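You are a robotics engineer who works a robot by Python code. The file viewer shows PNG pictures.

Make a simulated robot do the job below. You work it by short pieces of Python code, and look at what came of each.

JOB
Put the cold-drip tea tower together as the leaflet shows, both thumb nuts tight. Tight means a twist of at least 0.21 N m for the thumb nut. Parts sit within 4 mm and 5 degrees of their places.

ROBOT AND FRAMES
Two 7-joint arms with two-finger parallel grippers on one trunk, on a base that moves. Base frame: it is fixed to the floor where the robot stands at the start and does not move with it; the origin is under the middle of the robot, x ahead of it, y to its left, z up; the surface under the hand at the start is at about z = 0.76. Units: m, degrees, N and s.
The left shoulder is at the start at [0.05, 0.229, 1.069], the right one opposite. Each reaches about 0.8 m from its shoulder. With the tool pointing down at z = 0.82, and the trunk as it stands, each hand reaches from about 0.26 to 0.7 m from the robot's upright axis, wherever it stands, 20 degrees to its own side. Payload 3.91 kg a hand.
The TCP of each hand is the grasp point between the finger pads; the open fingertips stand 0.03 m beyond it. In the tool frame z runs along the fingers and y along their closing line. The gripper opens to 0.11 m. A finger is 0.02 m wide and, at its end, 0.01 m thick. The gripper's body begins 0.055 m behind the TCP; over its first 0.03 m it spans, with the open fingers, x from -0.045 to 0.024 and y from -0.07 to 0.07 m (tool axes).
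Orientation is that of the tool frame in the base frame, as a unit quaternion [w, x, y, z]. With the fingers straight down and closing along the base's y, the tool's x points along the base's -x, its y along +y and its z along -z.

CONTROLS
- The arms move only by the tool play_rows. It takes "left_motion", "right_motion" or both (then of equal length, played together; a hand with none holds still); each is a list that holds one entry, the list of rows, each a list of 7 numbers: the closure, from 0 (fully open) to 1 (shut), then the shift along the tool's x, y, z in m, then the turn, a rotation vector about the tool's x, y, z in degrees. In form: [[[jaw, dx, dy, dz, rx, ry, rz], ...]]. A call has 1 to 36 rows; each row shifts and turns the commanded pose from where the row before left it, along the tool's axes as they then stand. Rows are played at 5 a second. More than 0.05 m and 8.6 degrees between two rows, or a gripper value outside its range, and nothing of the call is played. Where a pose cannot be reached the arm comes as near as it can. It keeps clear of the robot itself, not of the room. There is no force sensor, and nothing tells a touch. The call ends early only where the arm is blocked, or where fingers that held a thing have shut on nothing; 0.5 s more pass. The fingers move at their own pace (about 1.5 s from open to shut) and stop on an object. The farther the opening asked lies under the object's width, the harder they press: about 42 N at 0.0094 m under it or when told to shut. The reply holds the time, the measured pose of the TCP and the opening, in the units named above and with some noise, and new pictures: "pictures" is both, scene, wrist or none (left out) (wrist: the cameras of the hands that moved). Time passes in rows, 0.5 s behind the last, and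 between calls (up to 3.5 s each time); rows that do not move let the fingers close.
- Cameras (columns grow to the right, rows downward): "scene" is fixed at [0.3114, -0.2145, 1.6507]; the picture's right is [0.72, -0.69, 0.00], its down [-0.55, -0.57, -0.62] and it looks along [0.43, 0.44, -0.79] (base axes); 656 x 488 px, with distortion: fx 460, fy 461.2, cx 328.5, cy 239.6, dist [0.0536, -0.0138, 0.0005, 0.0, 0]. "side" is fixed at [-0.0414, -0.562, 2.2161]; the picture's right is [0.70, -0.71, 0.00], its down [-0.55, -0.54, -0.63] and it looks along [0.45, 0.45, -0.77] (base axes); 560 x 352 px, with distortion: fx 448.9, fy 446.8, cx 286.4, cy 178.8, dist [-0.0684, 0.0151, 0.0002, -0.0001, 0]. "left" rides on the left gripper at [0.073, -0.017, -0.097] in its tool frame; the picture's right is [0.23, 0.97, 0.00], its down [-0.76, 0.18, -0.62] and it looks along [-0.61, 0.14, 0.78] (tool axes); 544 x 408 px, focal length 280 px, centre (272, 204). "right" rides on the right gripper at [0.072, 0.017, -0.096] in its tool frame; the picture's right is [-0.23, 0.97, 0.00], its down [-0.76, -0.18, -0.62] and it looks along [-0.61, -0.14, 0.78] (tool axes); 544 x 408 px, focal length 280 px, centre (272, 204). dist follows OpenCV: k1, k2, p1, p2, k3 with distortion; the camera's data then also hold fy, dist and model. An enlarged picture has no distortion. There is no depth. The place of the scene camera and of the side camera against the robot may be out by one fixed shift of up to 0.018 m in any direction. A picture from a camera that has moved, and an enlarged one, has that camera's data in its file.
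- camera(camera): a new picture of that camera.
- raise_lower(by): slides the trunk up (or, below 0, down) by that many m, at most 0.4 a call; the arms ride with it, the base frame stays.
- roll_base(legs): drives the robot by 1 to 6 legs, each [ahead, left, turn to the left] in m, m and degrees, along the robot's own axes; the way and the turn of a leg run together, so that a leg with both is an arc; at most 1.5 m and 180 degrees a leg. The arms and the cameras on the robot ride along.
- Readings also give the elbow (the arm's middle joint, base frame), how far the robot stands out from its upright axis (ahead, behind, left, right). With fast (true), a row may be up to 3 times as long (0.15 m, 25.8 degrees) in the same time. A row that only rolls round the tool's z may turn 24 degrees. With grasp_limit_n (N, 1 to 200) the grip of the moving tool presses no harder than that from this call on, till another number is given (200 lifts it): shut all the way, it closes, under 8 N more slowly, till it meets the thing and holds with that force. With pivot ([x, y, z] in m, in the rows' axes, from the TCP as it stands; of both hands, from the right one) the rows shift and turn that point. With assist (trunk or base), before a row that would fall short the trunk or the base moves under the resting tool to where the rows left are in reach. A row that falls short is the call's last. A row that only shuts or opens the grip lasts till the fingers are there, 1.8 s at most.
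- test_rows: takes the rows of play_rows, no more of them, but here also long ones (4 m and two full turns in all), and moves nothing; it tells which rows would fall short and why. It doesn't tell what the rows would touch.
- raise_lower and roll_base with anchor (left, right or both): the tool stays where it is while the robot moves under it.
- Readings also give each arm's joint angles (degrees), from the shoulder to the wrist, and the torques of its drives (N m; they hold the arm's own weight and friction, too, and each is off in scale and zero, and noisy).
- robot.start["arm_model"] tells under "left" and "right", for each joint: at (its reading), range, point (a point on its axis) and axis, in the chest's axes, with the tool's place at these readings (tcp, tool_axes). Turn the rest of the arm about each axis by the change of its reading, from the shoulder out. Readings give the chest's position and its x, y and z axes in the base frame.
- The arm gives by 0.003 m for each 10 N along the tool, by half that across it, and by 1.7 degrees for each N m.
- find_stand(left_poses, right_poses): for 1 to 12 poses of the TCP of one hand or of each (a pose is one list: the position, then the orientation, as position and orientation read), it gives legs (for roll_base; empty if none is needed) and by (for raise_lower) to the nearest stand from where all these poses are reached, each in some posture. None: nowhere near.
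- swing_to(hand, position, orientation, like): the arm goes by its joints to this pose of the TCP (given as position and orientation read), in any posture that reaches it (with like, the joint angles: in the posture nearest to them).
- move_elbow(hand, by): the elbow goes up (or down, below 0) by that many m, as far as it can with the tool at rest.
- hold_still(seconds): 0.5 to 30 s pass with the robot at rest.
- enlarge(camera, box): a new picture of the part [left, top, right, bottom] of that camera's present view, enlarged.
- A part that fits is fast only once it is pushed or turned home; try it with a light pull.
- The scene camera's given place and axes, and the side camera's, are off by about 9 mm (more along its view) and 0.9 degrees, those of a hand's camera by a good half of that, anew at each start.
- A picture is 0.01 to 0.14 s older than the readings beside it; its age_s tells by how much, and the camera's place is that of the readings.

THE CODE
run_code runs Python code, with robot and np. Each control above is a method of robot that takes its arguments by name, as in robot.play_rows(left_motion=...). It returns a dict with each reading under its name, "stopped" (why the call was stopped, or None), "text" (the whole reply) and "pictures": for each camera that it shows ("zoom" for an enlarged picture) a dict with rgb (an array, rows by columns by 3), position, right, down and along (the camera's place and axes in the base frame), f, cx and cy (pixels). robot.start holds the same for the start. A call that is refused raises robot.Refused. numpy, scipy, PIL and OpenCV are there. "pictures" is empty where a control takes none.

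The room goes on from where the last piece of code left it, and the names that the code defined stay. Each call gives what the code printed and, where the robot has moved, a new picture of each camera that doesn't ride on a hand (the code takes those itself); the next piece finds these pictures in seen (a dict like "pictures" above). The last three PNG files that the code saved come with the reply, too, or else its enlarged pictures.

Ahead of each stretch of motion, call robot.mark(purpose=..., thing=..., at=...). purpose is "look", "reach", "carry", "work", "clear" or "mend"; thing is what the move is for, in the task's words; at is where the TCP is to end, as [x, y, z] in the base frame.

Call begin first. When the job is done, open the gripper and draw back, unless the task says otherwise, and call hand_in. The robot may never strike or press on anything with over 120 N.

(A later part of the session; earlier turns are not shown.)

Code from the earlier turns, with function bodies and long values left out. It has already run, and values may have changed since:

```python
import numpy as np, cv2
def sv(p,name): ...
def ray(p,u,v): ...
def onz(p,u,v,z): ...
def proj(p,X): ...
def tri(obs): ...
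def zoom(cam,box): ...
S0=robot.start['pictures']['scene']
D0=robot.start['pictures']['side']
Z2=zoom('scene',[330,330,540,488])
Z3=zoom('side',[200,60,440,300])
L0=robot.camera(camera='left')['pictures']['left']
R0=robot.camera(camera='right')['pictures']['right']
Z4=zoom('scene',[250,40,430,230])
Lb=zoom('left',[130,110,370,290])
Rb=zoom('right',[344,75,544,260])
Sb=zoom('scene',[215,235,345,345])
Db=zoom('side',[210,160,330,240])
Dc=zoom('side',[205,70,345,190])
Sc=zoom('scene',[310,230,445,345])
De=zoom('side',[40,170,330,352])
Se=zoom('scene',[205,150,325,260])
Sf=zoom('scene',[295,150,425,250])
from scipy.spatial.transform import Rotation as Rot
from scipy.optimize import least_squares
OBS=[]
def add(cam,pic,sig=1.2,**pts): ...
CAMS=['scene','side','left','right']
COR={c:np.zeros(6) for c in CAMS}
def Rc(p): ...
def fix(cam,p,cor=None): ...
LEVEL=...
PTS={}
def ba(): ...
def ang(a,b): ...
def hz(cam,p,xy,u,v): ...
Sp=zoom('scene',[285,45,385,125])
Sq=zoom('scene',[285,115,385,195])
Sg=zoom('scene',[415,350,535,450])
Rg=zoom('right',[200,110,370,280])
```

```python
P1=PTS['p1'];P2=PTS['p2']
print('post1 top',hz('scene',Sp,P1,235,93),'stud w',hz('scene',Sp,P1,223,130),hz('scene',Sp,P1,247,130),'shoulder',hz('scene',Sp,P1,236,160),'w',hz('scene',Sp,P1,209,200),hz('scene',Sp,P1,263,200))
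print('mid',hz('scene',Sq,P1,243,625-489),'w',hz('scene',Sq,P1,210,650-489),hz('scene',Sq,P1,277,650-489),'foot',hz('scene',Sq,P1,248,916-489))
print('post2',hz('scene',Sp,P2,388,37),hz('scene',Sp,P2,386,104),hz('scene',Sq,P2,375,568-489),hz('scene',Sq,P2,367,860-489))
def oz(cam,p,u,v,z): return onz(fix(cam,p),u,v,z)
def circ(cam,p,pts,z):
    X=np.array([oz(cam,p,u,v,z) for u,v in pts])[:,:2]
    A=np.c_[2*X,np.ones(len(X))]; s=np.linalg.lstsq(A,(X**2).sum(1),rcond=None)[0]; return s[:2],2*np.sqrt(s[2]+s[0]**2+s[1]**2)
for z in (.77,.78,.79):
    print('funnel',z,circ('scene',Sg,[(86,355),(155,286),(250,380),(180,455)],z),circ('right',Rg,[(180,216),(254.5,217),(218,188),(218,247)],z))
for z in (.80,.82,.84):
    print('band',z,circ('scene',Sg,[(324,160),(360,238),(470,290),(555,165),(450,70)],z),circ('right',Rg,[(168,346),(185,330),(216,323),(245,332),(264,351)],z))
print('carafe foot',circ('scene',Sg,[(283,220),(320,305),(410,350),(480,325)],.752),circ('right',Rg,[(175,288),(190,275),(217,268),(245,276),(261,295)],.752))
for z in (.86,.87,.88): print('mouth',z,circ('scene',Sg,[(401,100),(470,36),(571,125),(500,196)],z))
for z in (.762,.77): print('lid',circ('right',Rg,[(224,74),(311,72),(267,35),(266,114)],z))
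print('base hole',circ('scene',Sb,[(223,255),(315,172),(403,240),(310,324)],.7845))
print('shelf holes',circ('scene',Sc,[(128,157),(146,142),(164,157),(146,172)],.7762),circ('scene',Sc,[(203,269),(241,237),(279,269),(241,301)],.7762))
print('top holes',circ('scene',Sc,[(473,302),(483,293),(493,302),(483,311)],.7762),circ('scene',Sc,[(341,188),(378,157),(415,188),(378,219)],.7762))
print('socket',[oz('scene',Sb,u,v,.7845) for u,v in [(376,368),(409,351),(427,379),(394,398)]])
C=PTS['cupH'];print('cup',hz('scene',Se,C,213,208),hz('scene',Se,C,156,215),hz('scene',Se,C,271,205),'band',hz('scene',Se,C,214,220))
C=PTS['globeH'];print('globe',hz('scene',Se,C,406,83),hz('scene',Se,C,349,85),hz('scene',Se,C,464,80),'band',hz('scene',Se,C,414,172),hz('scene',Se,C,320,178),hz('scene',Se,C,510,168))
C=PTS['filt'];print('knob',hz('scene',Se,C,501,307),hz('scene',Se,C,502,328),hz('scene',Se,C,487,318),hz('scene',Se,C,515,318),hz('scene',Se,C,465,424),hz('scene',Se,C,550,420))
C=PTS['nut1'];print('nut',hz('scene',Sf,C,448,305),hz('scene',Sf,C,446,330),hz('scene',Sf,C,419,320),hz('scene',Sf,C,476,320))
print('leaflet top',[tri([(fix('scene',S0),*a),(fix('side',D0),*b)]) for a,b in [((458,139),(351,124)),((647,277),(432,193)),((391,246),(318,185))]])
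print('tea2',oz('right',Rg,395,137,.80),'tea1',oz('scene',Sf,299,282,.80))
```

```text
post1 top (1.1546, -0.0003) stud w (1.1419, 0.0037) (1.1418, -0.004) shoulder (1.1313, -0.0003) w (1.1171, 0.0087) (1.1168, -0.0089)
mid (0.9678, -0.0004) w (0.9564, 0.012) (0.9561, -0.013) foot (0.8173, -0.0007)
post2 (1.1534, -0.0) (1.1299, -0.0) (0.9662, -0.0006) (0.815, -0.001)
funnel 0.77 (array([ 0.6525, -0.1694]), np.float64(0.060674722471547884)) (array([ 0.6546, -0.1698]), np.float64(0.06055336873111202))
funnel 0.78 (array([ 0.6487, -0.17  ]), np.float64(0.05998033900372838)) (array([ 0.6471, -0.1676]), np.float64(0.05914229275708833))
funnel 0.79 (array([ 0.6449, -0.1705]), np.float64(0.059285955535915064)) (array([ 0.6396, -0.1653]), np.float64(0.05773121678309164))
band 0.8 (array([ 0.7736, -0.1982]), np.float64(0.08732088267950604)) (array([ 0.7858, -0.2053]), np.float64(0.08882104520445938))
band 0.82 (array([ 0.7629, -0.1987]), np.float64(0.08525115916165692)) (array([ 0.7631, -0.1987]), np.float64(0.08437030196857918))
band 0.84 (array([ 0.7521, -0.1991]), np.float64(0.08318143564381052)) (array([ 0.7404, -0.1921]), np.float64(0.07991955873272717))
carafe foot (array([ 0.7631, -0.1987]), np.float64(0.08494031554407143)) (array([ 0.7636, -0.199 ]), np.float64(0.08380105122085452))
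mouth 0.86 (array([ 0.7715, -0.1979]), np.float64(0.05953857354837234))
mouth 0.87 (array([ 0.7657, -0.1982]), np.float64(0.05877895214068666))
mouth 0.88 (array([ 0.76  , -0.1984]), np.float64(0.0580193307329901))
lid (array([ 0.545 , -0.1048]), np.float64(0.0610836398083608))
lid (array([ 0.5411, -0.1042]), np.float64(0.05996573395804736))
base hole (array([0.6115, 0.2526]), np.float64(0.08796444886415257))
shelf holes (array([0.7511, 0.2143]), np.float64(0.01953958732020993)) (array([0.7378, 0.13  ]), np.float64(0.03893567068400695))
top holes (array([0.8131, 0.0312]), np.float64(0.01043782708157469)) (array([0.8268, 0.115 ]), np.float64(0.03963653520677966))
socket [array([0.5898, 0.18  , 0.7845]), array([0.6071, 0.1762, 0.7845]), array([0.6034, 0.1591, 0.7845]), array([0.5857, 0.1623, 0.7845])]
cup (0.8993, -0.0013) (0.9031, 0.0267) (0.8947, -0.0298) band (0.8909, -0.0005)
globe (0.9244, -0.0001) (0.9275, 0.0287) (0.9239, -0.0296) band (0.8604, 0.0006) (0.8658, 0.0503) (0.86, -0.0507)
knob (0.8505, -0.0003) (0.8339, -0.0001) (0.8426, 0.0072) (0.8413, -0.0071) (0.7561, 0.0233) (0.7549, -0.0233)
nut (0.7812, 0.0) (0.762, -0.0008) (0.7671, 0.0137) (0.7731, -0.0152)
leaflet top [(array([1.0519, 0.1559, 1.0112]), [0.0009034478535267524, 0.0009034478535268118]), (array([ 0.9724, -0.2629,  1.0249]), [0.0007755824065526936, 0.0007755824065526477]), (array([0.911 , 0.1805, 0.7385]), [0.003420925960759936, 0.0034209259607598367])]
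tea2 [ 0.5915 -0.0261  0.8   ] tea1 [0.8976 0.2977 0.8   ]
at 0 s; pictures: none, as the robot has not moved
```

```python
RD=np.array([[-1,0,0],[0,1,0],[0,0,-1.]]).T
def Rz(a): return Rot.from_euler('z',a,degrees=True).as_matrix()
def Ry(a): return Rot.from_euler('y',a,degrees=True).as_matrix()
def Rx(a): return Rot.from_euler('x',a,degrees=True).as_matrix()
def ori(yaw,tilt=0,roll=0):
    "tilt: fingers swing from straight down toward the heading yaw; roll about the tool z"
    return Rz(yaw)@Ry(-tilt)@RD@Rz(roll)
def quat(R): q=Rot.from_matrix(R).as_quat(); return [float(q[3]),float(q[0]),float(q[1]),float(q[2])]
def q2R(q): return Rot.from_quat([q[1],q[2],q[3],q[0]]).as_matrix()
def pose(p,R): return [float(x) for x in p]+quat(R)
print(ori(0,90))
for h in('left','right'):
  for nm,ps in dict(nut2=[pose([1.003,.219,.79],ori(-100))],nut1=[pose([.9545,.2455,.79],ori(-55))],post2top=[pose([.942,.39,1.125],ori(-10))],post2h=[pose([.942,.39,1.0],ori(-10,90,180))],top=[pose([.827,.115,.79],ori(-100))]).items():
    try: r=robot.find_stand(**{h+'_poses':ps}); print(h,nm,r['text'])
    except robot.Refused as e: print(h,nm,'ref',e)
print([oz('right',R0,u,v,.752) for u,v in[(0,101),(272,80),(544,60)]],oz('left',Lb,300,88,.752),oz('scene',S0,186,235,.752),oz('scene',S0,380,149,.752))
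Lt=zoom('left',[100,0,400,225]); sv(np.clip(Lt['rgb']*1.8,0,255),'a.png')
Dt=zoom('side',[0,120,380,352]); sv(np.clip(cv2.resize(Dt['rgb'],None,fx=2,fy=2)*1.6,0,255),'b.png')
```

```text
[[-0.  0.  1.]
 [ 0.  1.  0.]
 [-1.  0. -0.]]
left nut2 legs: None
by: None
left nut1 legs: [[0.15, 0.225, 0.0], [0.0, 0.0, -90.0]]
by: -0.1
left post2top legs: [[0.15, 0.3, 0.0], [0.0, 0.0, -60.0]]
by: 0.2
left post2h legs: [[0.15, 0.075, 0.0], [0.0, 0.0, -30.0]]
by: 0.0
left top legs: [[0.15, 0.0, 0.0], [0.0, 0.0, -60.0]]
by: 0.0
right nut2 legs: None
by: None
right nut1 legs: [[0.15, 0.15, 0.0], [0.0, 0.0, 90.0]]
by: -0.1
right post2top legs: [[0.15, 0.3, 0.0], [0.0, 0.0, 90.0]]
by: 0.2
right post2h legs: [[0.15, 0.225, 0.0], [0.0, 0.0, 60.0]]
by: 0.0
right top legs: [[0.15, 0.075, 0.0], [0.0, 0.0, 60.0]]
by: 0.0
[array([ 0.378 , -0.5263,  0.752 ]), array([ 0.4469, -0.1008,  0.752 ]), array([0.5114, 0.2892, 0.752 ])] [0.5263 0.3244 0.752 ] [0.5622 0.55   0.752 ] [1.1508 0.4372 0.752 ]
at 0 s; pictures: scene, side, a.png, b.png
```

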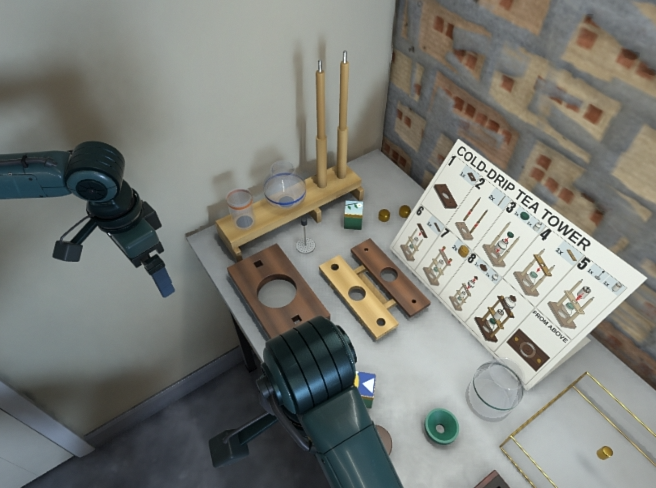

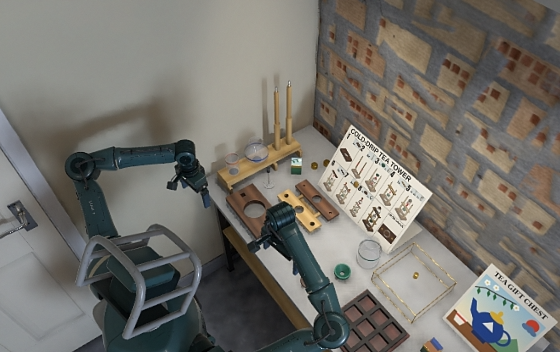

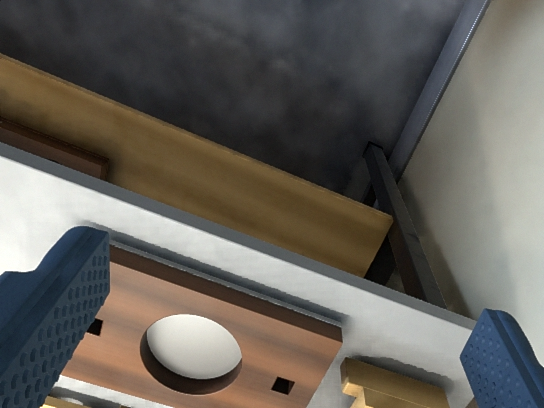

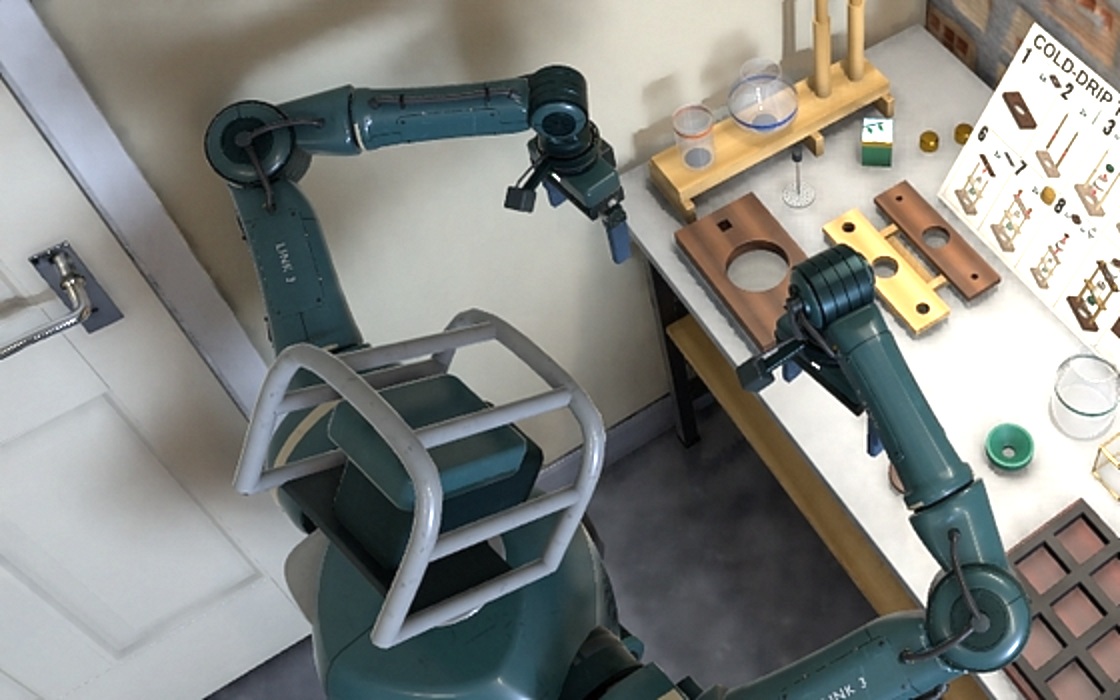

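```python
AM=robot.start['arm_model']
def fk(h,q):
    m=AM[h]; R=np.eye(3); t=np.zeros(3); P=[];A=[]
    for i in range(7):
        p=np.array(m['point'][i]); a=np.array(m['axis'][i]); a=a/np.linalg.norm(a)
        P.append(R@p+t); A.append(R@a)
        Ri=Rot.from_rotvec(a*np.radians(q[i]-m['at'][i])).as_matrix()
        t=t+R@(p-Ri@p); R=R@Ri
    return R@np.array(m['tcp'])+t, R@np.array(m['tool_axes']).T, np.array(P), np.array(A)
RM=Rz(-10)
def W(u,v,z=0): return RM@np.array([u,v,z],float)
def UV(p): return RM.T@np.array(p,float)
for n in PTS: print(n,UV(PTS[n]),end='; ')
print()
print('leg foot',UV(oz('left',Lt,372,145,0)),'skirt',UV(oz('left',Lt,465,0,0)),UV(oz('left',Lt,392,155,0)),UV(oz('scene',S0,95,450,0)),UV(oz('scene',S0,243,375,0)))
print('table',UV(oz('scene',S0,186,235,.752)),UV(oz('scene',S0,380,149,.752)),UV(oz('scene',Sq,590,697-489,.752)),UV(oz('scene',Se,0,378,.752)))
print('leaflet',UV(oz('scene',Sc,378,77,.754)),UV(oz('scene',Sg,580,200,.754)),UV([1.0519,0.1559,1.0112]))
for h in AM:
    for e in (2,10,20,30,40,144):
        q=list(AM[h]['at']);q[3]=e;P=fk(h,q)[2];print(h,e,round(np.linalg.norm(P[5]-P[1]),4),end='; ')
print(fk('left',[0]*7)[:3]);print(fk('right',[0]*7)[:2])
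r=robot.test_rows(left_motion=[[[0.5,-0.1,0,0,0,0,0],[0.5,-0.1,0,0,0,0,0],[0.5,-0.1,0,0,0,0,0]]]);print(r)
```

```text
A [0.4932 0.4686 0.7845]; B [0.6227 0.469  0.7845]; C [0.6226 0.2395 0.7845]; D [0.494  0.2386 0.7845]; cupH [0.5806 0.5454 0.8154]; filt [0.6879 0.4472 0.7537]; fun [ 0.6712 -0.0541  0.772 ]; globeH [0.6958 0.5461 0.8154]; knob [0.688  0.4471 0.8508]; nut1 [0.8973 0.4075 0.781 ]; nut2 [0.9495 0.3898 0.781 ]; p1 [0.7995 0.5451 1.1533]; p2 [0.8602 0.5474 1.1533]; sL [0.5584 0.4399 0.7845]; sR [0.5579 0.2697 0.7845]; sh1 [0.6732 0.3631 0.7762]; sh2 [0.7304 0.3645 0.7762]; sh3 [0.733  0.1466 0.7762]; sh4 [0.6753 0.1477 0.7762]; shC [0.7039 0.2559 0.7762]; shL [0.7025 0.3412 0.7762]; shR [0.7048 0.1709 0.7762]; tp1 [0.7633 0.3641 0.7761]; tp2 [0.8206 0.3648 0.7761]; tp3 [0.8236 0.149  0.7761]; tp4 [0.7668 0.1487 0.7761]; tpC [0.7942 0.2567 0.7761]; tpL [0.7925 0.3419 0.7761]; tpR [0.7954 0.1718 0.7761]; 
leg foot [0.4957 0.5781 0.    ] skirt [0.2079 0.6184 0.    ] [0.4968 0.6269 0.    ] [-0.0541  0.6181  0.    ] [0.4626 0.5741 0.    ]
table [0.4582 0.6393 0.752 ] [1.0574 0.6304 0.752 ] [1.0513 0.6337 0.752 ] [0.4684 0.6319 0.752 ]
leaflet [0.8527 0.3274 0.754 ] [ 0.8583 -0.0932  0.754 ] [1.0088 0.3362 1.0112]
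left 2 0.6107; left 10 0.6113; left 20 0.6078; left 30 0.5997; left 40 0.587; left 144 0.2268; right 2 0.6107; right 10 0.6112; right 20 0.6077; right 30 0.5996; right 40 0.587; right 144 0.2268; (array([ 0.0499,  0.2289, -0.8001]), array([[-1.    , -0.0001, -0.0001],
       [-0.0001,  1.    , -0.0001],
       [ 0.0001, -0.0001, -1.    ]]), array([[ 0.05  ,  0.1646,  0.    ],
       [ 0.05  ,  0.229 ,  0.    ],
       [ 0.05  ,  0.229 , -0.0931],
       [ 0.0699,  0.229 , -0.31  ],
       [ 0.0499,  0.229 , -0.406 ],
       [ 0.0499,  0.229 , -0.6101],
       [ 0.0499,  0.229 , -0.6651]]))
(array([ 0.05  , -0.2291, -0.8001]), array([[-1.    , -0.0002, -0.0001],
       [-0.0002,  1.    , -0.0001],
       [ 0.0001, -0.0001, -1.    ]]))
{'stopped': None, 'text': 'left hand would fall short: row 2, 3 (row 2: joint 1, 2 at its end (1 is at the shoulder); short by 0.014 m and 0.0 degrees; no clear posture reaches the last pose from here; it does with the base 0.1 m ahead and 0.0 to the left and the trunk moved by 0.15; with assist the robot looks for a place from which the rows are in reach)', 'left hand would fall short': 'row 2, 3 (row 2: joint 1, 2 at its end (1 is at the shoulder); short by 0.014 m and 0.0 degrees; no clear posture reaches the last pose from here; it does with the base 0.1 m ahead and 0.0 to the left and the trunk moved by 0.15; with assist the robot looks for a place from which the rows are in reach)', 'pictures': {}}
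at 0 s; pictures: scene, side
```

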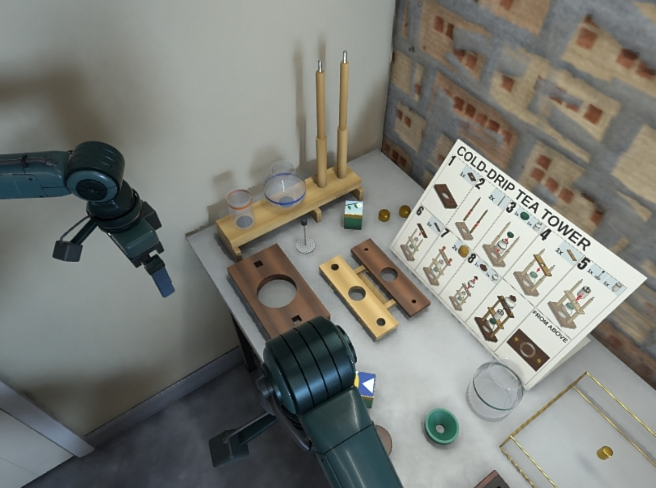

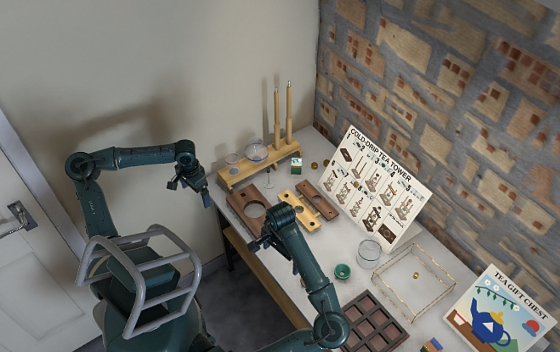

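```python
def rod(a,t):
    K=np.array([[0,-a[2],a[1]],[a[2],0,-a[0]],[-a[1],a[0],0]]);return np.eye(3)+np.sin(t)*K+(1-np.cos(t))*K@K
_M={h:(np.array(AM[h]['point']),np.array(AM[h]['axis'])/np.linalg.norm(AM[h]['axis'],axis=1)[:,None],np.array(AM[h]['at']),np.array(AM[h]['tcp']),Rot.from_matrix(np.array(AM[h]['tool_axes']).T).as_matrix()) for h in AM}
def fk(h,q):
    pts,ax,at,tcp,TR=_M[h];R=np.eye(3);t=np.zeros(3);P=[];A=[]
    for i in range(7):
        P.append(R@pts[i]+t);A.append(R@ax[i]);Ri=rod(ax[i],np.radians(q[i]-at[i]));t=t+R@(pts[i]-Ri@pts[i]);R=R@Ri
    return R@tcp+t,R@TR,np.array(P),np.array(A)
LIM=np.array(AM['left']['range'])
# stand = (u,v,heading in room frame, chest z); poses in room frame
def tochest(st,p,R): Q=Rz(st[2]); return Q.T@(np.array(p,float)-[st[0],st[1],st[3]]),Q.T@R
def fromchest(st,P): return np.array(P)@Rz(st[2]).T+[st[0],st[1],st[3]]
def ik(h,st,p,R,q0,n=60):
    p,R=tochest(st,p,R); q=np.array(q0,float)
    for k in range(n):
        t,Rt,P,A=fk(h,q); e=np.r_[p-t,0.3*Rot.from_matrix(R@Rt.T).as_rotvec()]
        if np.linalg.norm(e)<1e-4: break
        J=np.vstack([np.cross(A,t-P).T,0.3*A.T])
        for _ in range(3):
            d=np.degrees(J.T@np.linalg.solve(J@J.T+2e-5*np.eye(6),e))
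            bad=((q<=LIM[:,0]+1e-6)&(d<0))|((q>=LIM[:,1]-1e-6)&(d>0))
            if not bad.any(): break
            J[:,bad]=0
        d*=min(1,12/max(abs(d).max(),1e-9)); q=np.clip(q+d,LIM[:,0],LIM[:,1])
    return q,float(np.linalg.norm(e))
def interp(p0,R0_,p1,R1,n):
    rv=Rot.from_matrix(R0_.T@R1).as_rotvec()
    return [(np.array(p0)+(np.array(p1)-p0)*s,R0_@Rot.from_rotvec(rv*s).as_matrix()) for s in np.arange(1,n+1)/n]
def sim(h,st,q0,wps,verb=True):
    q=np.array(q0,float); t,Rt,P,A=fk(h,q); p=fromchest(st,t); R=Rz(st[2])@Rt; out=[]
    for nm,p1,R1 in wps:
        worst=0;vmax=-9
        for a,b in interp(p,R,p1,R1,10):
            q,e=ik(h,st,a,b,q); worst=max(worst,e); E=fromchest(st,fk(h,q)[2][3]); vmax=max(vmax,E[1]); out.append(q.copy())
        p,R=np.array(p1,float),R1
        if verb: print(f'{nm:8s} err {worst:.4f} end {e:.4f} q',np.round(q).astype(int),'elbow',E.round(3),'vmax',round(vmax,3))
    return out
QL=np.array(robot.start['left_joint angles']);QR=np.array(robot.start['right_joint angles'])
for st in[(0.15,0.10,-40,1.15),(0.15,0.12,-45,1.1)]:
    print(st,fromchest(st,[.05,.229,0]),fromchest(st,fk('left',QL)[0]))
    def ln(a,yaw): return Ry(-a)@ori(yaw)
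    R1=ln(10,-90);R2=ln(18,-90)
    sim('left',st,QL,[('pre1',[.87,.40,.86],R1),('nut1',np.array([.897,.4075,.768])-.015*R1[:,2],R1),('up',[.87,.39,.86],R1),('st',[.70,.07,.79],R1),('pre2',[.92,.39,.86],R2),('nut2',np.array([.9495,.39,.768])-.015*R2[:,2],R2)])
    st=st[:3]+(1.27,)
    sim('left',st,QL,[('p1',[.8,.545,1.12],ori(30)),('up',[.8,.545,1.2],ori(30)),('sR',[.558,.27,1.09],ori(30)),('p2',[.86,.547,1.12],ori(30,8)),('up',[.86,.547,1.18],ori(30,8)),('sL',[.558,.44,1.09],ori(30,8))])
```

```text
(0.15, 0.1, -40, 1.15) [0.3355 0.2433 1.15  ] [0.6568 0.0818 1.1233]
pre1     err 0.0001 end 0.0001 q [  0  80  -5  65  80 -72 -73] elbow [0.547 0.464 1.094] vmax 0.476
nut1     err 0.0000 end 0.0000 q [ 22  65 -15  45  67 -70 -85] elbow [0.567 0.413 1.032] vmax 0.46
up       err 0.0000 end 0.0000 q [  3  79  -6  66  78 -73 -72] elbow [0.548 0.462 1.09 ] vmax 0.462
st       err 0.0000 end 0.0000 q [ 23  47 -32 103  42 -93 -20] elbow [0.554 0.348 0.956] vmax 0.466
pre2     err 0.0001 end 0.0000 q [ 20  72 -13  56  68 -69 -77] elbow [0.565 0.434 1.063] vmax 0.451
nut2     err 0.0000 end 0.0000 q [ 38  58 -20  30  59 -61 -91] elbow [0.594 0.366 1.029] vmax 0.429
p1       err 0.0001 end 0.0000 q [ -52   79   75   57   72 -104   24] elbow [0.511 0.498 1.241] vmax 0.506
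up       err 0.0000 end 0.0000 q [ -65   85   99   52   65 -115   21] elbow [0.53  0.485 1.271] vmax 0.497
sR       err 0.0027 end 0.0020 q [ -66   62   75  144   89 -103   98] elbow [0.431 0.534 1.214] vmax 0.537
p2       err 0.0001 end 0.0000 q [-66  89  78  44  78 -90  22] elbow [0.545 0.473 1.271] vmax 0.537
up       err 0.0001 end 0.0000 q [ -59   93   85   39   68 -100   18] elbow [0.557 0.46  1.286] vmax 0.472
sL       err 0.0000 end 0.0000 q [ -57   32   87  135   73 -115   51] elbow [0.288 0.518 1.132] vmax 0.533
(0.15, 0.12, -45, 1.1) [0.3473 0.2466 1.1   ] [0.6533 0.0577 1.0733]
pre1     err 0.0001 end 0.0000 q [-16  69  36  72  62 -91 -74] elbow [0.547 0.463 1.001] vmax 0.464
nut1     err 0.0000 end 0.0000 q [ -2  68  15  57  63 -78 -80] elbow [0.563 0.44  0.987] vmax 0.462
up       err 0.0000 end 0.0000 q [-16  70  34  73  64 -90 -73] elbow [0.548 0.463 1.004] vmax 0.463
st       err 0.0001 end 0.0000 q [  20   49  -21  109   44 -102  -18] elbow [0.571 0.347 0.909] vmax 0.464
pre2     err 0.0000 end 0.0000 q [-10  78  18  65  70 -74 -73] elbow [0.568 0.456 1.037] vmax 0.462
nut2     err 0.0000 end 0.0000 q [ 17  69  -6  48  64 -67 -81] elbow [0.588 0.413 0.996] vmax 0.454
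p1       err 0.0001 end 0.0001 q [ -66   72   88   62   73 -105   27] elbow [0.51  0.509 1.238] vmax 0.516
up       err 0.0134 end 0.0134 q [ -66   78  102   58   64 -115   23] elbow [0.532 0.496 1.254] vmax 0.508
sR       err 0.0152 end 0.0122 q [ -66   58   77  144   90 -105   99] elbow [0.446 0.534 1.206] vmax 0.539
p2       err 0.0000 end 0.0000 q [-66  80  84  50  72 -94  24] elbow [0.545 0.486 1.255] vmax 0.539
up       err 0.0001 end 0.0000 q [ -63   85   96   47   62 -104   20] elbow [0.56  0.473 1.268] vmax 0.485
sL       err 0.0000 end 0.0000 q [ -59   25   91  137   73 -115   51] elbow [0.289 0.519 1.133] vmax 0.537
at 0 s; pictures: none, as the robot has not moved
```

```python
for v in(0.39,0.3,0.22,0.15,0.07,0.0,-0.08):
  for u in (0.91,0.94,0.97):
    r=robot.find_stand(left_poses=[pose(W(u,v,.79),RM@ori(-90))])
    if r['legs']:
        lg=np.array(r['legs']).sum(0); print((u,v),'stand',UV([lg[0],lg[1],0])[:2].round(3),lg[2]+10,r['by'])
    else: print((u,v),None)
```

```text
(0.91, 0.39) None
(0.94, 0.39) None
(0.97, 0.39) None
(0.91, 0.3) stand [0.135 0.1  ] -50.0 -0.1
(0.94, 0.3) None
(0.97, 0.3) None
(0.91, 0.22) stand [0.148 0.026] -50.0 -0.1
(0.94, 0.22) None
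(0.97, 0.22) None
(0.91, 0.15) stand [ 0.161 -0.048] -50.0 -0.1
(0.94, 0.15) stand [ 0.161 -0.048] -50.0 -0.1
(0.97, 0.15) None
(0.91, 0.07) stand [ 0.174 -0.122] -50.0 -0.1
(0.94, 0.07) stand [ 0.174 -0.122] -50.0 -0.1
(0.97, 0.07) None
(0.91, 0.0) stand [ 0.174 -0.122] -50.0 -0.1
(0.94, 0.0) stand [ 0.174 -0.122] -50.0 -0.1
(0.97, 0.0) stand [ 0.161 -0.048] -80.0 -0.1
(0.91, -0.08) stand [ 0.174 -0.122] -80.0 -0.1
(0.94, -0.08) stand [ 0.174 -0.122] -80.0 -0.1
(0.97, -0.08) stand [ 0.174 -0.122] -80.0 -0.1
at 0 s; pictures: scene, side
```

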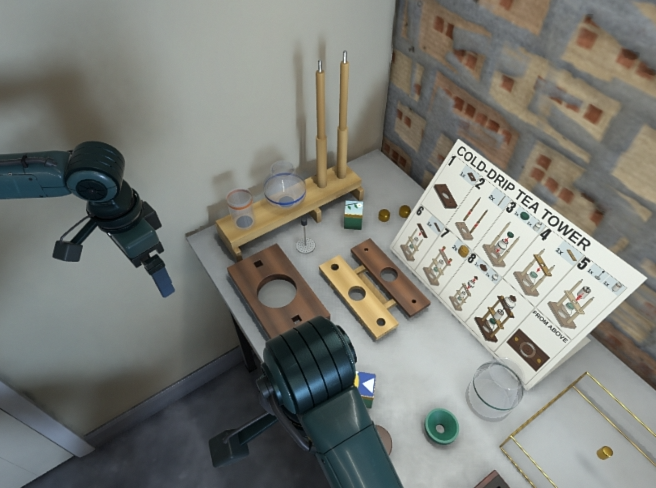

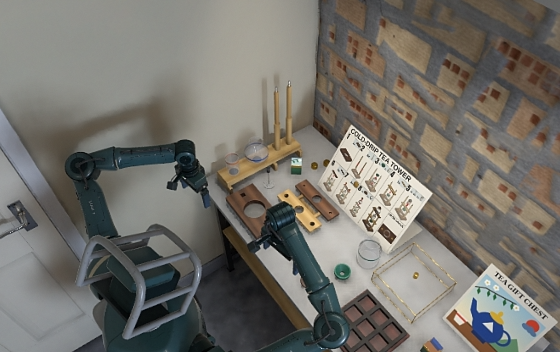

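```python
ST=robot.start
def upd(r):
    global ST
    if 'left_position' in r: ST=r
    return r
def cur(h): return UV(ST[h+'_position']), RM.T@q2R(ST[h+'_orientation'])
def stand():
    c=UV(ST['chest position']); return (c[0],c[1],ST['robot x, y, heading'][2]+10,c[2])
def show(h):
    p,R=cur(h); print('t',ST['time'],'stop',ST['stopped'],h,'p',p,'z',R[:,2].round(4),'yaw',round(np.degrees(np.arctan2(-R[0,1],R[1,1])),2),'gap',ST[h+'_finger_gap'],'\n  q',ST[h+'_joint angles'],'tq',ST[h+'_joint torques'],'elbow',UV(ST[h+'_elbow']).round(3),'stand',np.round(stand(),3))
def leg(u,v,hd):
    s=stand(); th=hd-s[2]; d=Rz(-s[2]-th/2)@np.array([u-s[0],v-s[1],0])/np.sinc(np.radians(th)/2/np.pi)
    return [float(d[0]),float(d[1]),float(th)]
def mark(purpose,thing,p): robot.mark(purpose=purpose,thing=thing,at=[round(float(x),4) for x in W(*p)])
print(leg(.165,.15,-52))
mark('reach','thumb nut',[.897,.4075,.79])
r=upd(robot.roll_base(legs=[leg(.165,.15,-52)])); print(r['text']); show('left')
L1=robot.camera(camera='left')['pictures']['left']; sv(L1,'a.png')
for i in range(3): print(robot.camera(camera='left')['pictures']['left']['position'])
```

```text
[0.1059471914793799, 0.2107546811455045, -62.1]
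time: 3.2
left_position: [0.653, -0.086, 1.0438]
left_orientation: [0.0, 0.515, 0.857, 0.0]
left_finger_gap: 0.11
left_joint angles: [-24.9, 126.1, 37.4, 107.1, 122.9, -87.0, 35.5]
left_joint torques: [8.85, 5.36, 3.82, -2.25, -0.14, 0.01, 0.09]
left_elbow: [0.6778, 0.2147, 1.2363]
right_position: [0.2997, -0.281, 1.1033]
right_orientation: [0.0, 0.516, 0.857, 0.0]
right_finger_gap: 0.1102
right_joint angles: [106.8, 26.0, -69.8, 94.8, -70.8, 115.2, -104.0]
right_joint torques: [9.32, -0.56, 7.56, -2.16, -0.12, -0.13, 0.01]
right_elbow: [0.0346, -0.3275, 1.1572]
trunk travel left (down, up): [-0.289, 0.214]
robot x, y, heading: [0.1891, 0.1202, -62.1]
stands out: [0.451, 0.295, 0.547, 0.416]
chest position: [0.1902, 0.1214, 1.07]
chest axes: [[0.4679, -0.8838, 0.0003], [0.8838, 0.4679, 0.0], [-0.0002, 0.0002, 1.0]]
t 3.2 stop None left p [0.658  0.0287 1.0438] z [ 0.  0. -1.] yaw -52.01 gap 0.11 
  q [-24.9, 126.1, 37.4, 107.1, 122.9, -87.0, 35.5] tq [8.85, 5.36, 3.82, -2.25, -0.14, 0.01, 0.09] elbow [0.63  0.329 1.236] stand [  0.166   0.153 -52.1     1.07 ]
[ 0.6039 -0.0296  1.139 ]
[ 0.6039 -0.0296  1.139 ]
[ 0.6039 -0.0296  1.139 ]
at 3 s; pictures: scene, side, a.png
```

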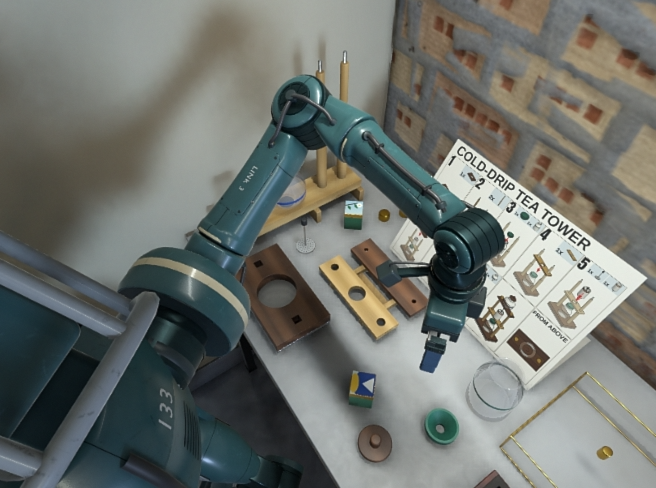

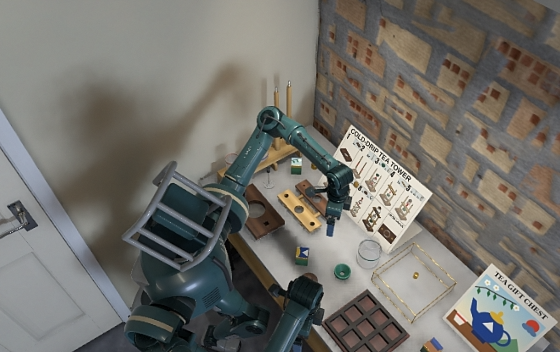

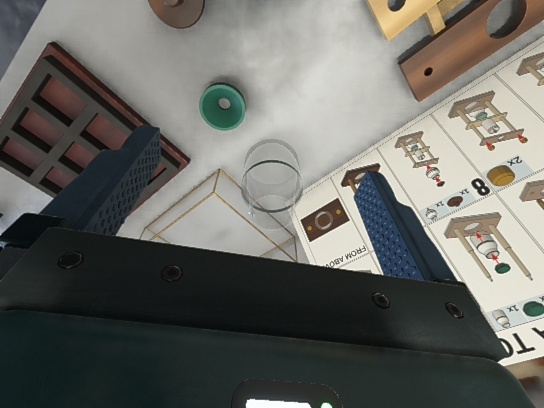

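```python
from scipy.ndimage import map_coordinates, gaussian_filter, gaussian_filter1d
SIZE=dict(scene=(656,488),side=(560,352),left=(544,408),right=(544,408))
def snap(cam): return robot.camera(camera=cam)['pictures'][cam]
def pj(cam,p,Xr): return proj(fix(cam,p),np.atleast_2d(Xr)@RM.T)
def bz(cam,p,uv,z):
    q=fix(cam,p); return np.array([UV(onz(q,u,v,z)) for u,v in np.atleast_2d(uv)]).squeeze()
def zat(cam,Xr,mag=6,p=None):
    p=p or snap(cam); u,v=pj(cam,p,Xr); w,h=SIZE[cam]; a,b=w/mag/2,h/mag/2
    u=np.clip(u,a,w-a);v=np.clip(v,b,h-b)
    return zoom(cam,[round(u-a),round(v-b),round(u+a),round(v+b)])
def edges(p,P,N,hw,sm=1.2):
    if '_s' not in p: p['_s']=gaussian_filter(p['rgb'].astype(np.float32),(1,1,0))
    t=np.arange(-hw,hw+.01,.25); X=P[:,None,:]+N[:,None,:]*t[None,:,None]
    prof=np.stack([map_coordinates(p['_s'][...,c],[X[...,1],X[...,0]],order=1,mode='nearest') for c in range(3)],-1)
    g=np.linalg.norm(gaussian_filter1d(prof,sm*2,axis=1,order=1,mode='nearest'),axis=-1); k=g.argmax(1)
    E=P+N*t[k][:,None]; h,w=p['rgb'].shape[:2]
    ok=(k>1)&(k<len(t)-2)&(E[:,0]>2)&(E[:,0]<w-3)&(E[:,1]>2)&(E[:,1]<h-3)&(g.max(1)>.3)
    return E,ok
VIS=[]
def vis(p,E,inl,extra=None):
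    im=p['rgb'].copy()
    for e,i in zip(E,inl): cv2.circle(im,(int(round(e[0])),int(round(e[1]))),1,(0,255,0) if i else (255,0,0),-1)
    VIS.append(cv2.resize(im,(400,300),interpolation=cv2.INTER_AREA))
def flush(name='c.png',n=4):
    v=VIS[:]; VIS.clear()
    if not v: return
    n=min(n,len(v))
    while len(v)%n: v.append(np.zeros_like(v[0]))
    sv(np.vstack([np.hstack(v[i:i+n]) for i in range(0,len(v),n)]),name)
rng=np.random.default_rng(0)
def lsq_c(X):
    s=np.linalg.lstsq(np.c_[2*X,np.ones(len(X))],(X**2).sum(1),rcond=None)[0]; return s[:2],np.sqrt(max(s[2]+s[0]**2+s[1]**2,1e-12))
def cfit(cam,p,c,d,hw=.003,arc=(0,360),dtol=.08,show=True):
    c=np.array(c,float); r=d/2; a=np.radians(np.linspace(*arc,72,endpoint=False)); D=np.c_[np.cos(a),np.sin(a),0*a]
    sc=p['f']/((W(*c)-p['position'])@p['along'])
    for it,w in enumerate((hw*sc,3,2.5)):
        P=pj(cam,p,c+r*D); T=pj(cam,p,c+r*D@Rz(1).T)-P; N=np.c_[T[:,1],-T[:,0]]/np.linalg.norm(T,axis=1)[:,None]
        E,ok=edges(p,P,N,max(w,2.5)); E=E[ok]; X=bz(cam,p,E,c[2])[:,:2]; best=None
        for _ in range(300):
            cc,rr=lsq_c(X[rng.choice(len(X),3,replace=False)])
            if abs(2*rr/d-1)>dtol: continue
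            inl=abs(np.linalg.norm(X-cc,axis=1)-rr)<1.0/sc
            if best is None or inl.sum()>best.sum(): best=inl
        c[:2],r=lsq_c(X[best])
    if show: vis(p,E,best)
    return c,2*r,int(best.sum())
def pfit(cam,p,C,hw=.003,show=True):
    C=np.array(C,float); n=len(C); sc=p['f']/((W(*C.mean(0))-p['position'])@p['along'])
    for w in (hw*sc,3):
        Ls=[];EE=[];II=[]
        for i in range(n):
            a,b=C[i],C[(i+1)%n]; s=np.linspace(.08,.92,30)[:,None]; P=pj(cam,p,a+(b-a)*s); T=P[-1]-P[0]; N=np.tile([T[1],-T[0]],(len(P),1))/np.linalg.norm(T)
            E,ok=edges(p,P,N,w); E=E[ok]; X=bz(cam,p,E,a[2])[:,:2]; best=None; t0=(b-a)[:2]/np.linalg.norm(b-a)
            for _ in range(150):
                j,k=rng.choice(len(X),2,replace=False); t=X[j]-X[k]; t/=np.linalg.norm(t)
                if abs(t@t0)<.995: continue
                inl=abs((X-X[k])@[t[1],-t[0]])<1/sc
                if best is None or inl.sum()>best.sum(): best=inl
            m=X[best].mean(0); nn=np.linalg.svd(X[best]-m)[2][1]; Ls.append((nn,nn@m)); EE+=list(E);II+=list(best)
        for i in range(n): C[i,:2]=np.linalg.solve([Ls[i-1][0],Ls[i][0]],[Ls[i-1][1],Ls[i][1]])
    if show: vis(p,EE,II)
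    return C
def sq(c,s=.0177): return np.array(c)+np.array([[-1,-1,0],[1,-1,0],[1,1,0],[-1,1,0]])*s/2
PTS['fun']=np.array([.6505,-.1695,.7755]);PTS['lid']=np.array([.543,-.1045,.766]);PTS['hole']=np.array([.6115,.2526,.7845])
DIA=dict(fun=.060,lid=.060,hole=.088,shL=.0195,shR=.0195,shC=.039,tpL=.0104,tpR=.0104,tpC=.0396,filt=.0466)
OBS[:]=[o for o in OBS if o[0]!='fun']
def auto(cam,names,hw=.003):
    p0=snap(cam)
    for n in names:
        try:
            c=UV(PTS[n]); d=DIA.get(n,.025); sc=p0['f']/((PTS[n]-p0['position'])@p0['along'])
            p=zat(cam,c,float(np.clip(SIZE[cam][1]/((d+.016)*sc),1.2,6)),p0)
            if n in('sL','sR'):
                C=pfit(cam,p,sq(c),hw); c2=C.mean(0); e=np.roll(C,-1,0)-C; info=(np.linalg.norm(e,axis=1).round(4),((np.degrees(np.arctan2(e[:,1],e[:,0]))+45)%90-45).round(1))
            else: c2,*info=cfit(cam,p,c,d,hw)
            print(cam,n,((c2-c)[:2]*1000).round(1),info)
            if cam in('scene','side'): OBS[:]=[o for o in OBS if not(o[0]==n and o[1]==cam)]
            add(cam,p,sig=.5,**{n:pj(cam,p,c2)})
        except Exception as e: print(cam,n,'failed',repr(e)[:80])
auto('scene',['fun','lid','hole','shL','shR','shC','tpL','tpC','sL','sR','filt'])
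auto('side',['fun','lid','hole','shR','tpR','sR'])
auto('left',['fun','tpR','tpC'],.005)
flush(n=5)
La=zoom('left',[344,0,544,150]); sv(La,'a.png')
Sh=zoom('scene',[385,290,495,380]); sv(np.clip(Sh['rgb']*1.5,0,255),'b.png')
```

```text
scene fun [0.1 0. ] [np.float64(0.06029749361727132), 72]
scene lid [-0.7 -1.1] [np.float64(0.062169454677778235), 66]
scene hole [-0.6  0.2] [np.float64(0.08705923024066561), 60]
scene shL [-0.2  0.2] [np.float64(0.019083392000474823), 72]
scene shR [-0.2  0.1] [np.float64(0.01917235190178818), 72]
scene shC [-0.4  0.3] [np.float64(0.0389875827156758), 72]
scene tpL [0.1 0.2] [np.float64(0.009883658106484646), 72]
scene tpC [2.5 6.4] [np.float64(0.042754749304057926), 11]
scene sL [-0.3  0.3] (array([0.0173, 0.0167, 0.0175, 0.0165]), array([-1.2, -0. , -0.5,  0.5]))
scene sR [0.1 0.4] (array([0.0174, 0.0166, 0.0172, 0.0166]), array([-0.1,  0.4, -0.2, -0.1]))
scene filt [-0.1  0.1] [np.float64(0.04608170724860232), 71]
side fun [0.2 0.9] [np.float64(0.060188213777246105), 71]
side lid [-1.6 -0.8] [np.float64(0.06411562202453738), 39]
side hole [ 0.2 -0.2] [np.float64(0.08691993868765012), 55]
side shR [0.1 0.4] [np.float64(0.019044546581714557), 72]
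side tpR [-1.1  1.5] [np.float64(0.012210791579187329), 13]
side sR [0.5 0.4] (array([0.0173, 0.0164, 0.0172, 0.0165]), array([-0.9,  0.3, -1.1,  0.1]))
left fun [-9.1 -2.4] [np.float64(0.060076621259063975), 71]
left tpR [-11.1  -2.8] [np.float64(0.010053019316604711), 66]
left tpC [-1.3  2.2] [np.float64(0.03700875895634013), 14]
at 3 s; pictures: c.png, a.png, b.png
```

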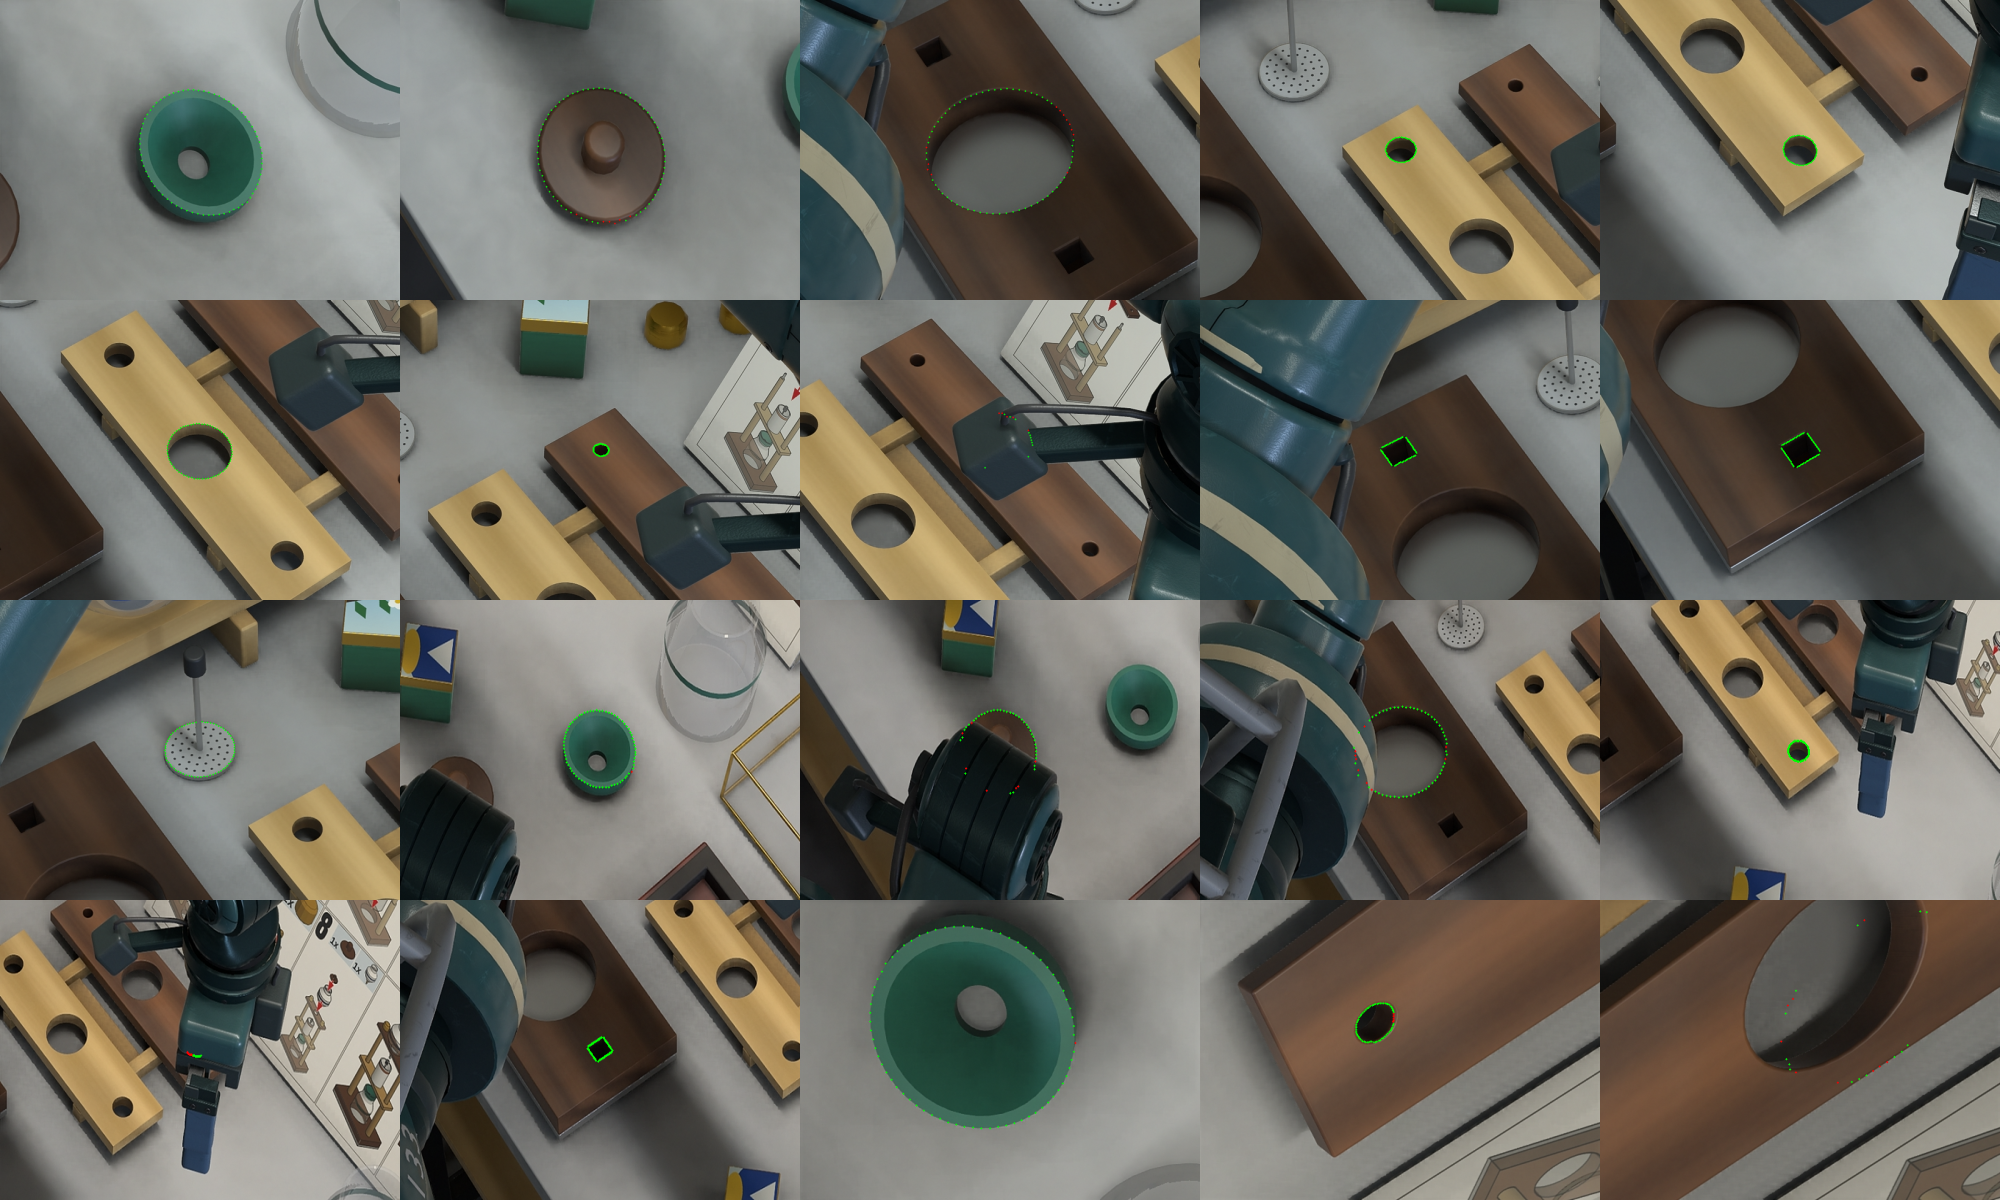

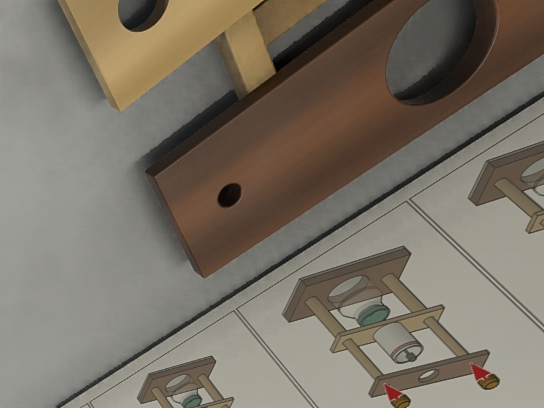

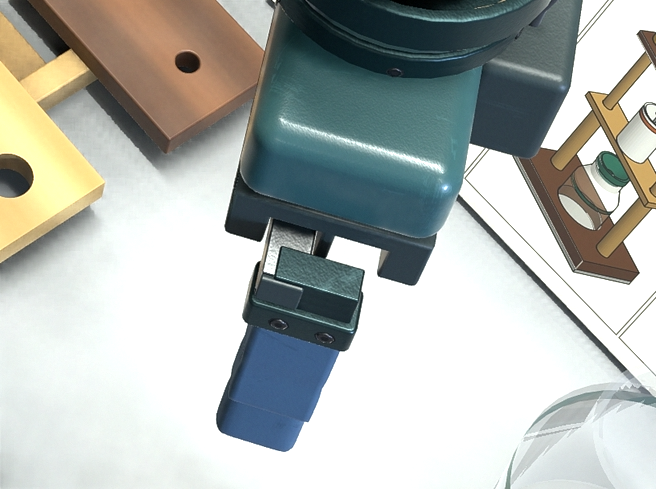

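```python
bad={('tpC','scene'),('lid','side'),('tpR','side'),('tpC','left'),('lid','scene')}
OBS[:]=[o for o in OBS if (o[0],o[1]) not in bad]
add('scene',Sc,tpC=(378,188)); add('side',Db,tpR=(543,230))
add('left',La,sh3=(119,110),tp4=(155,176),tp3=(204,277))
c,d,n=cfit('right',Rg,UV(PTS['fun']),.06,show=False); add('right',Rg,sig=.5,fun=pj('right',Rg,c)); print(d,n)
FL=[zoom('left',[85,115,195,225]),zoom('left',[335,160,445,270]),zoom('right',[95,170,205,280]),zoom('right',[345,120,455,230])]
def big(p,k=1.6,g=2.5): return np.clip(cv2.resize(p['rgb'],None,fx=k,fy=k,interpolation=cv2.INTER_CUBIC)*float(g),0,255).astype(np.uint8)
ims=[]
for p,h,s in zip(FL,['left','left','right','right'],[-1,1,-1,1]):
    im=big(p); t,R=cur(h)
    pts=pj(h,p,t+np.array([[.01,s*.055,0],[.01,s*.055,.03],[-.01,s*.055,.03],[-.01,s*.055,0]])@R.T)
    cv2.polylines(im,[(pts*1.6).astype(np.int32)],False,(255,255,0),1); ims.append(im)
sv(np.vstack([np.hstack(ims[:2]),np.hstack(ims[2:])]),'a.png')
```

```text
0.059999772259559804 70
at 3 s; pictures: a.png
```

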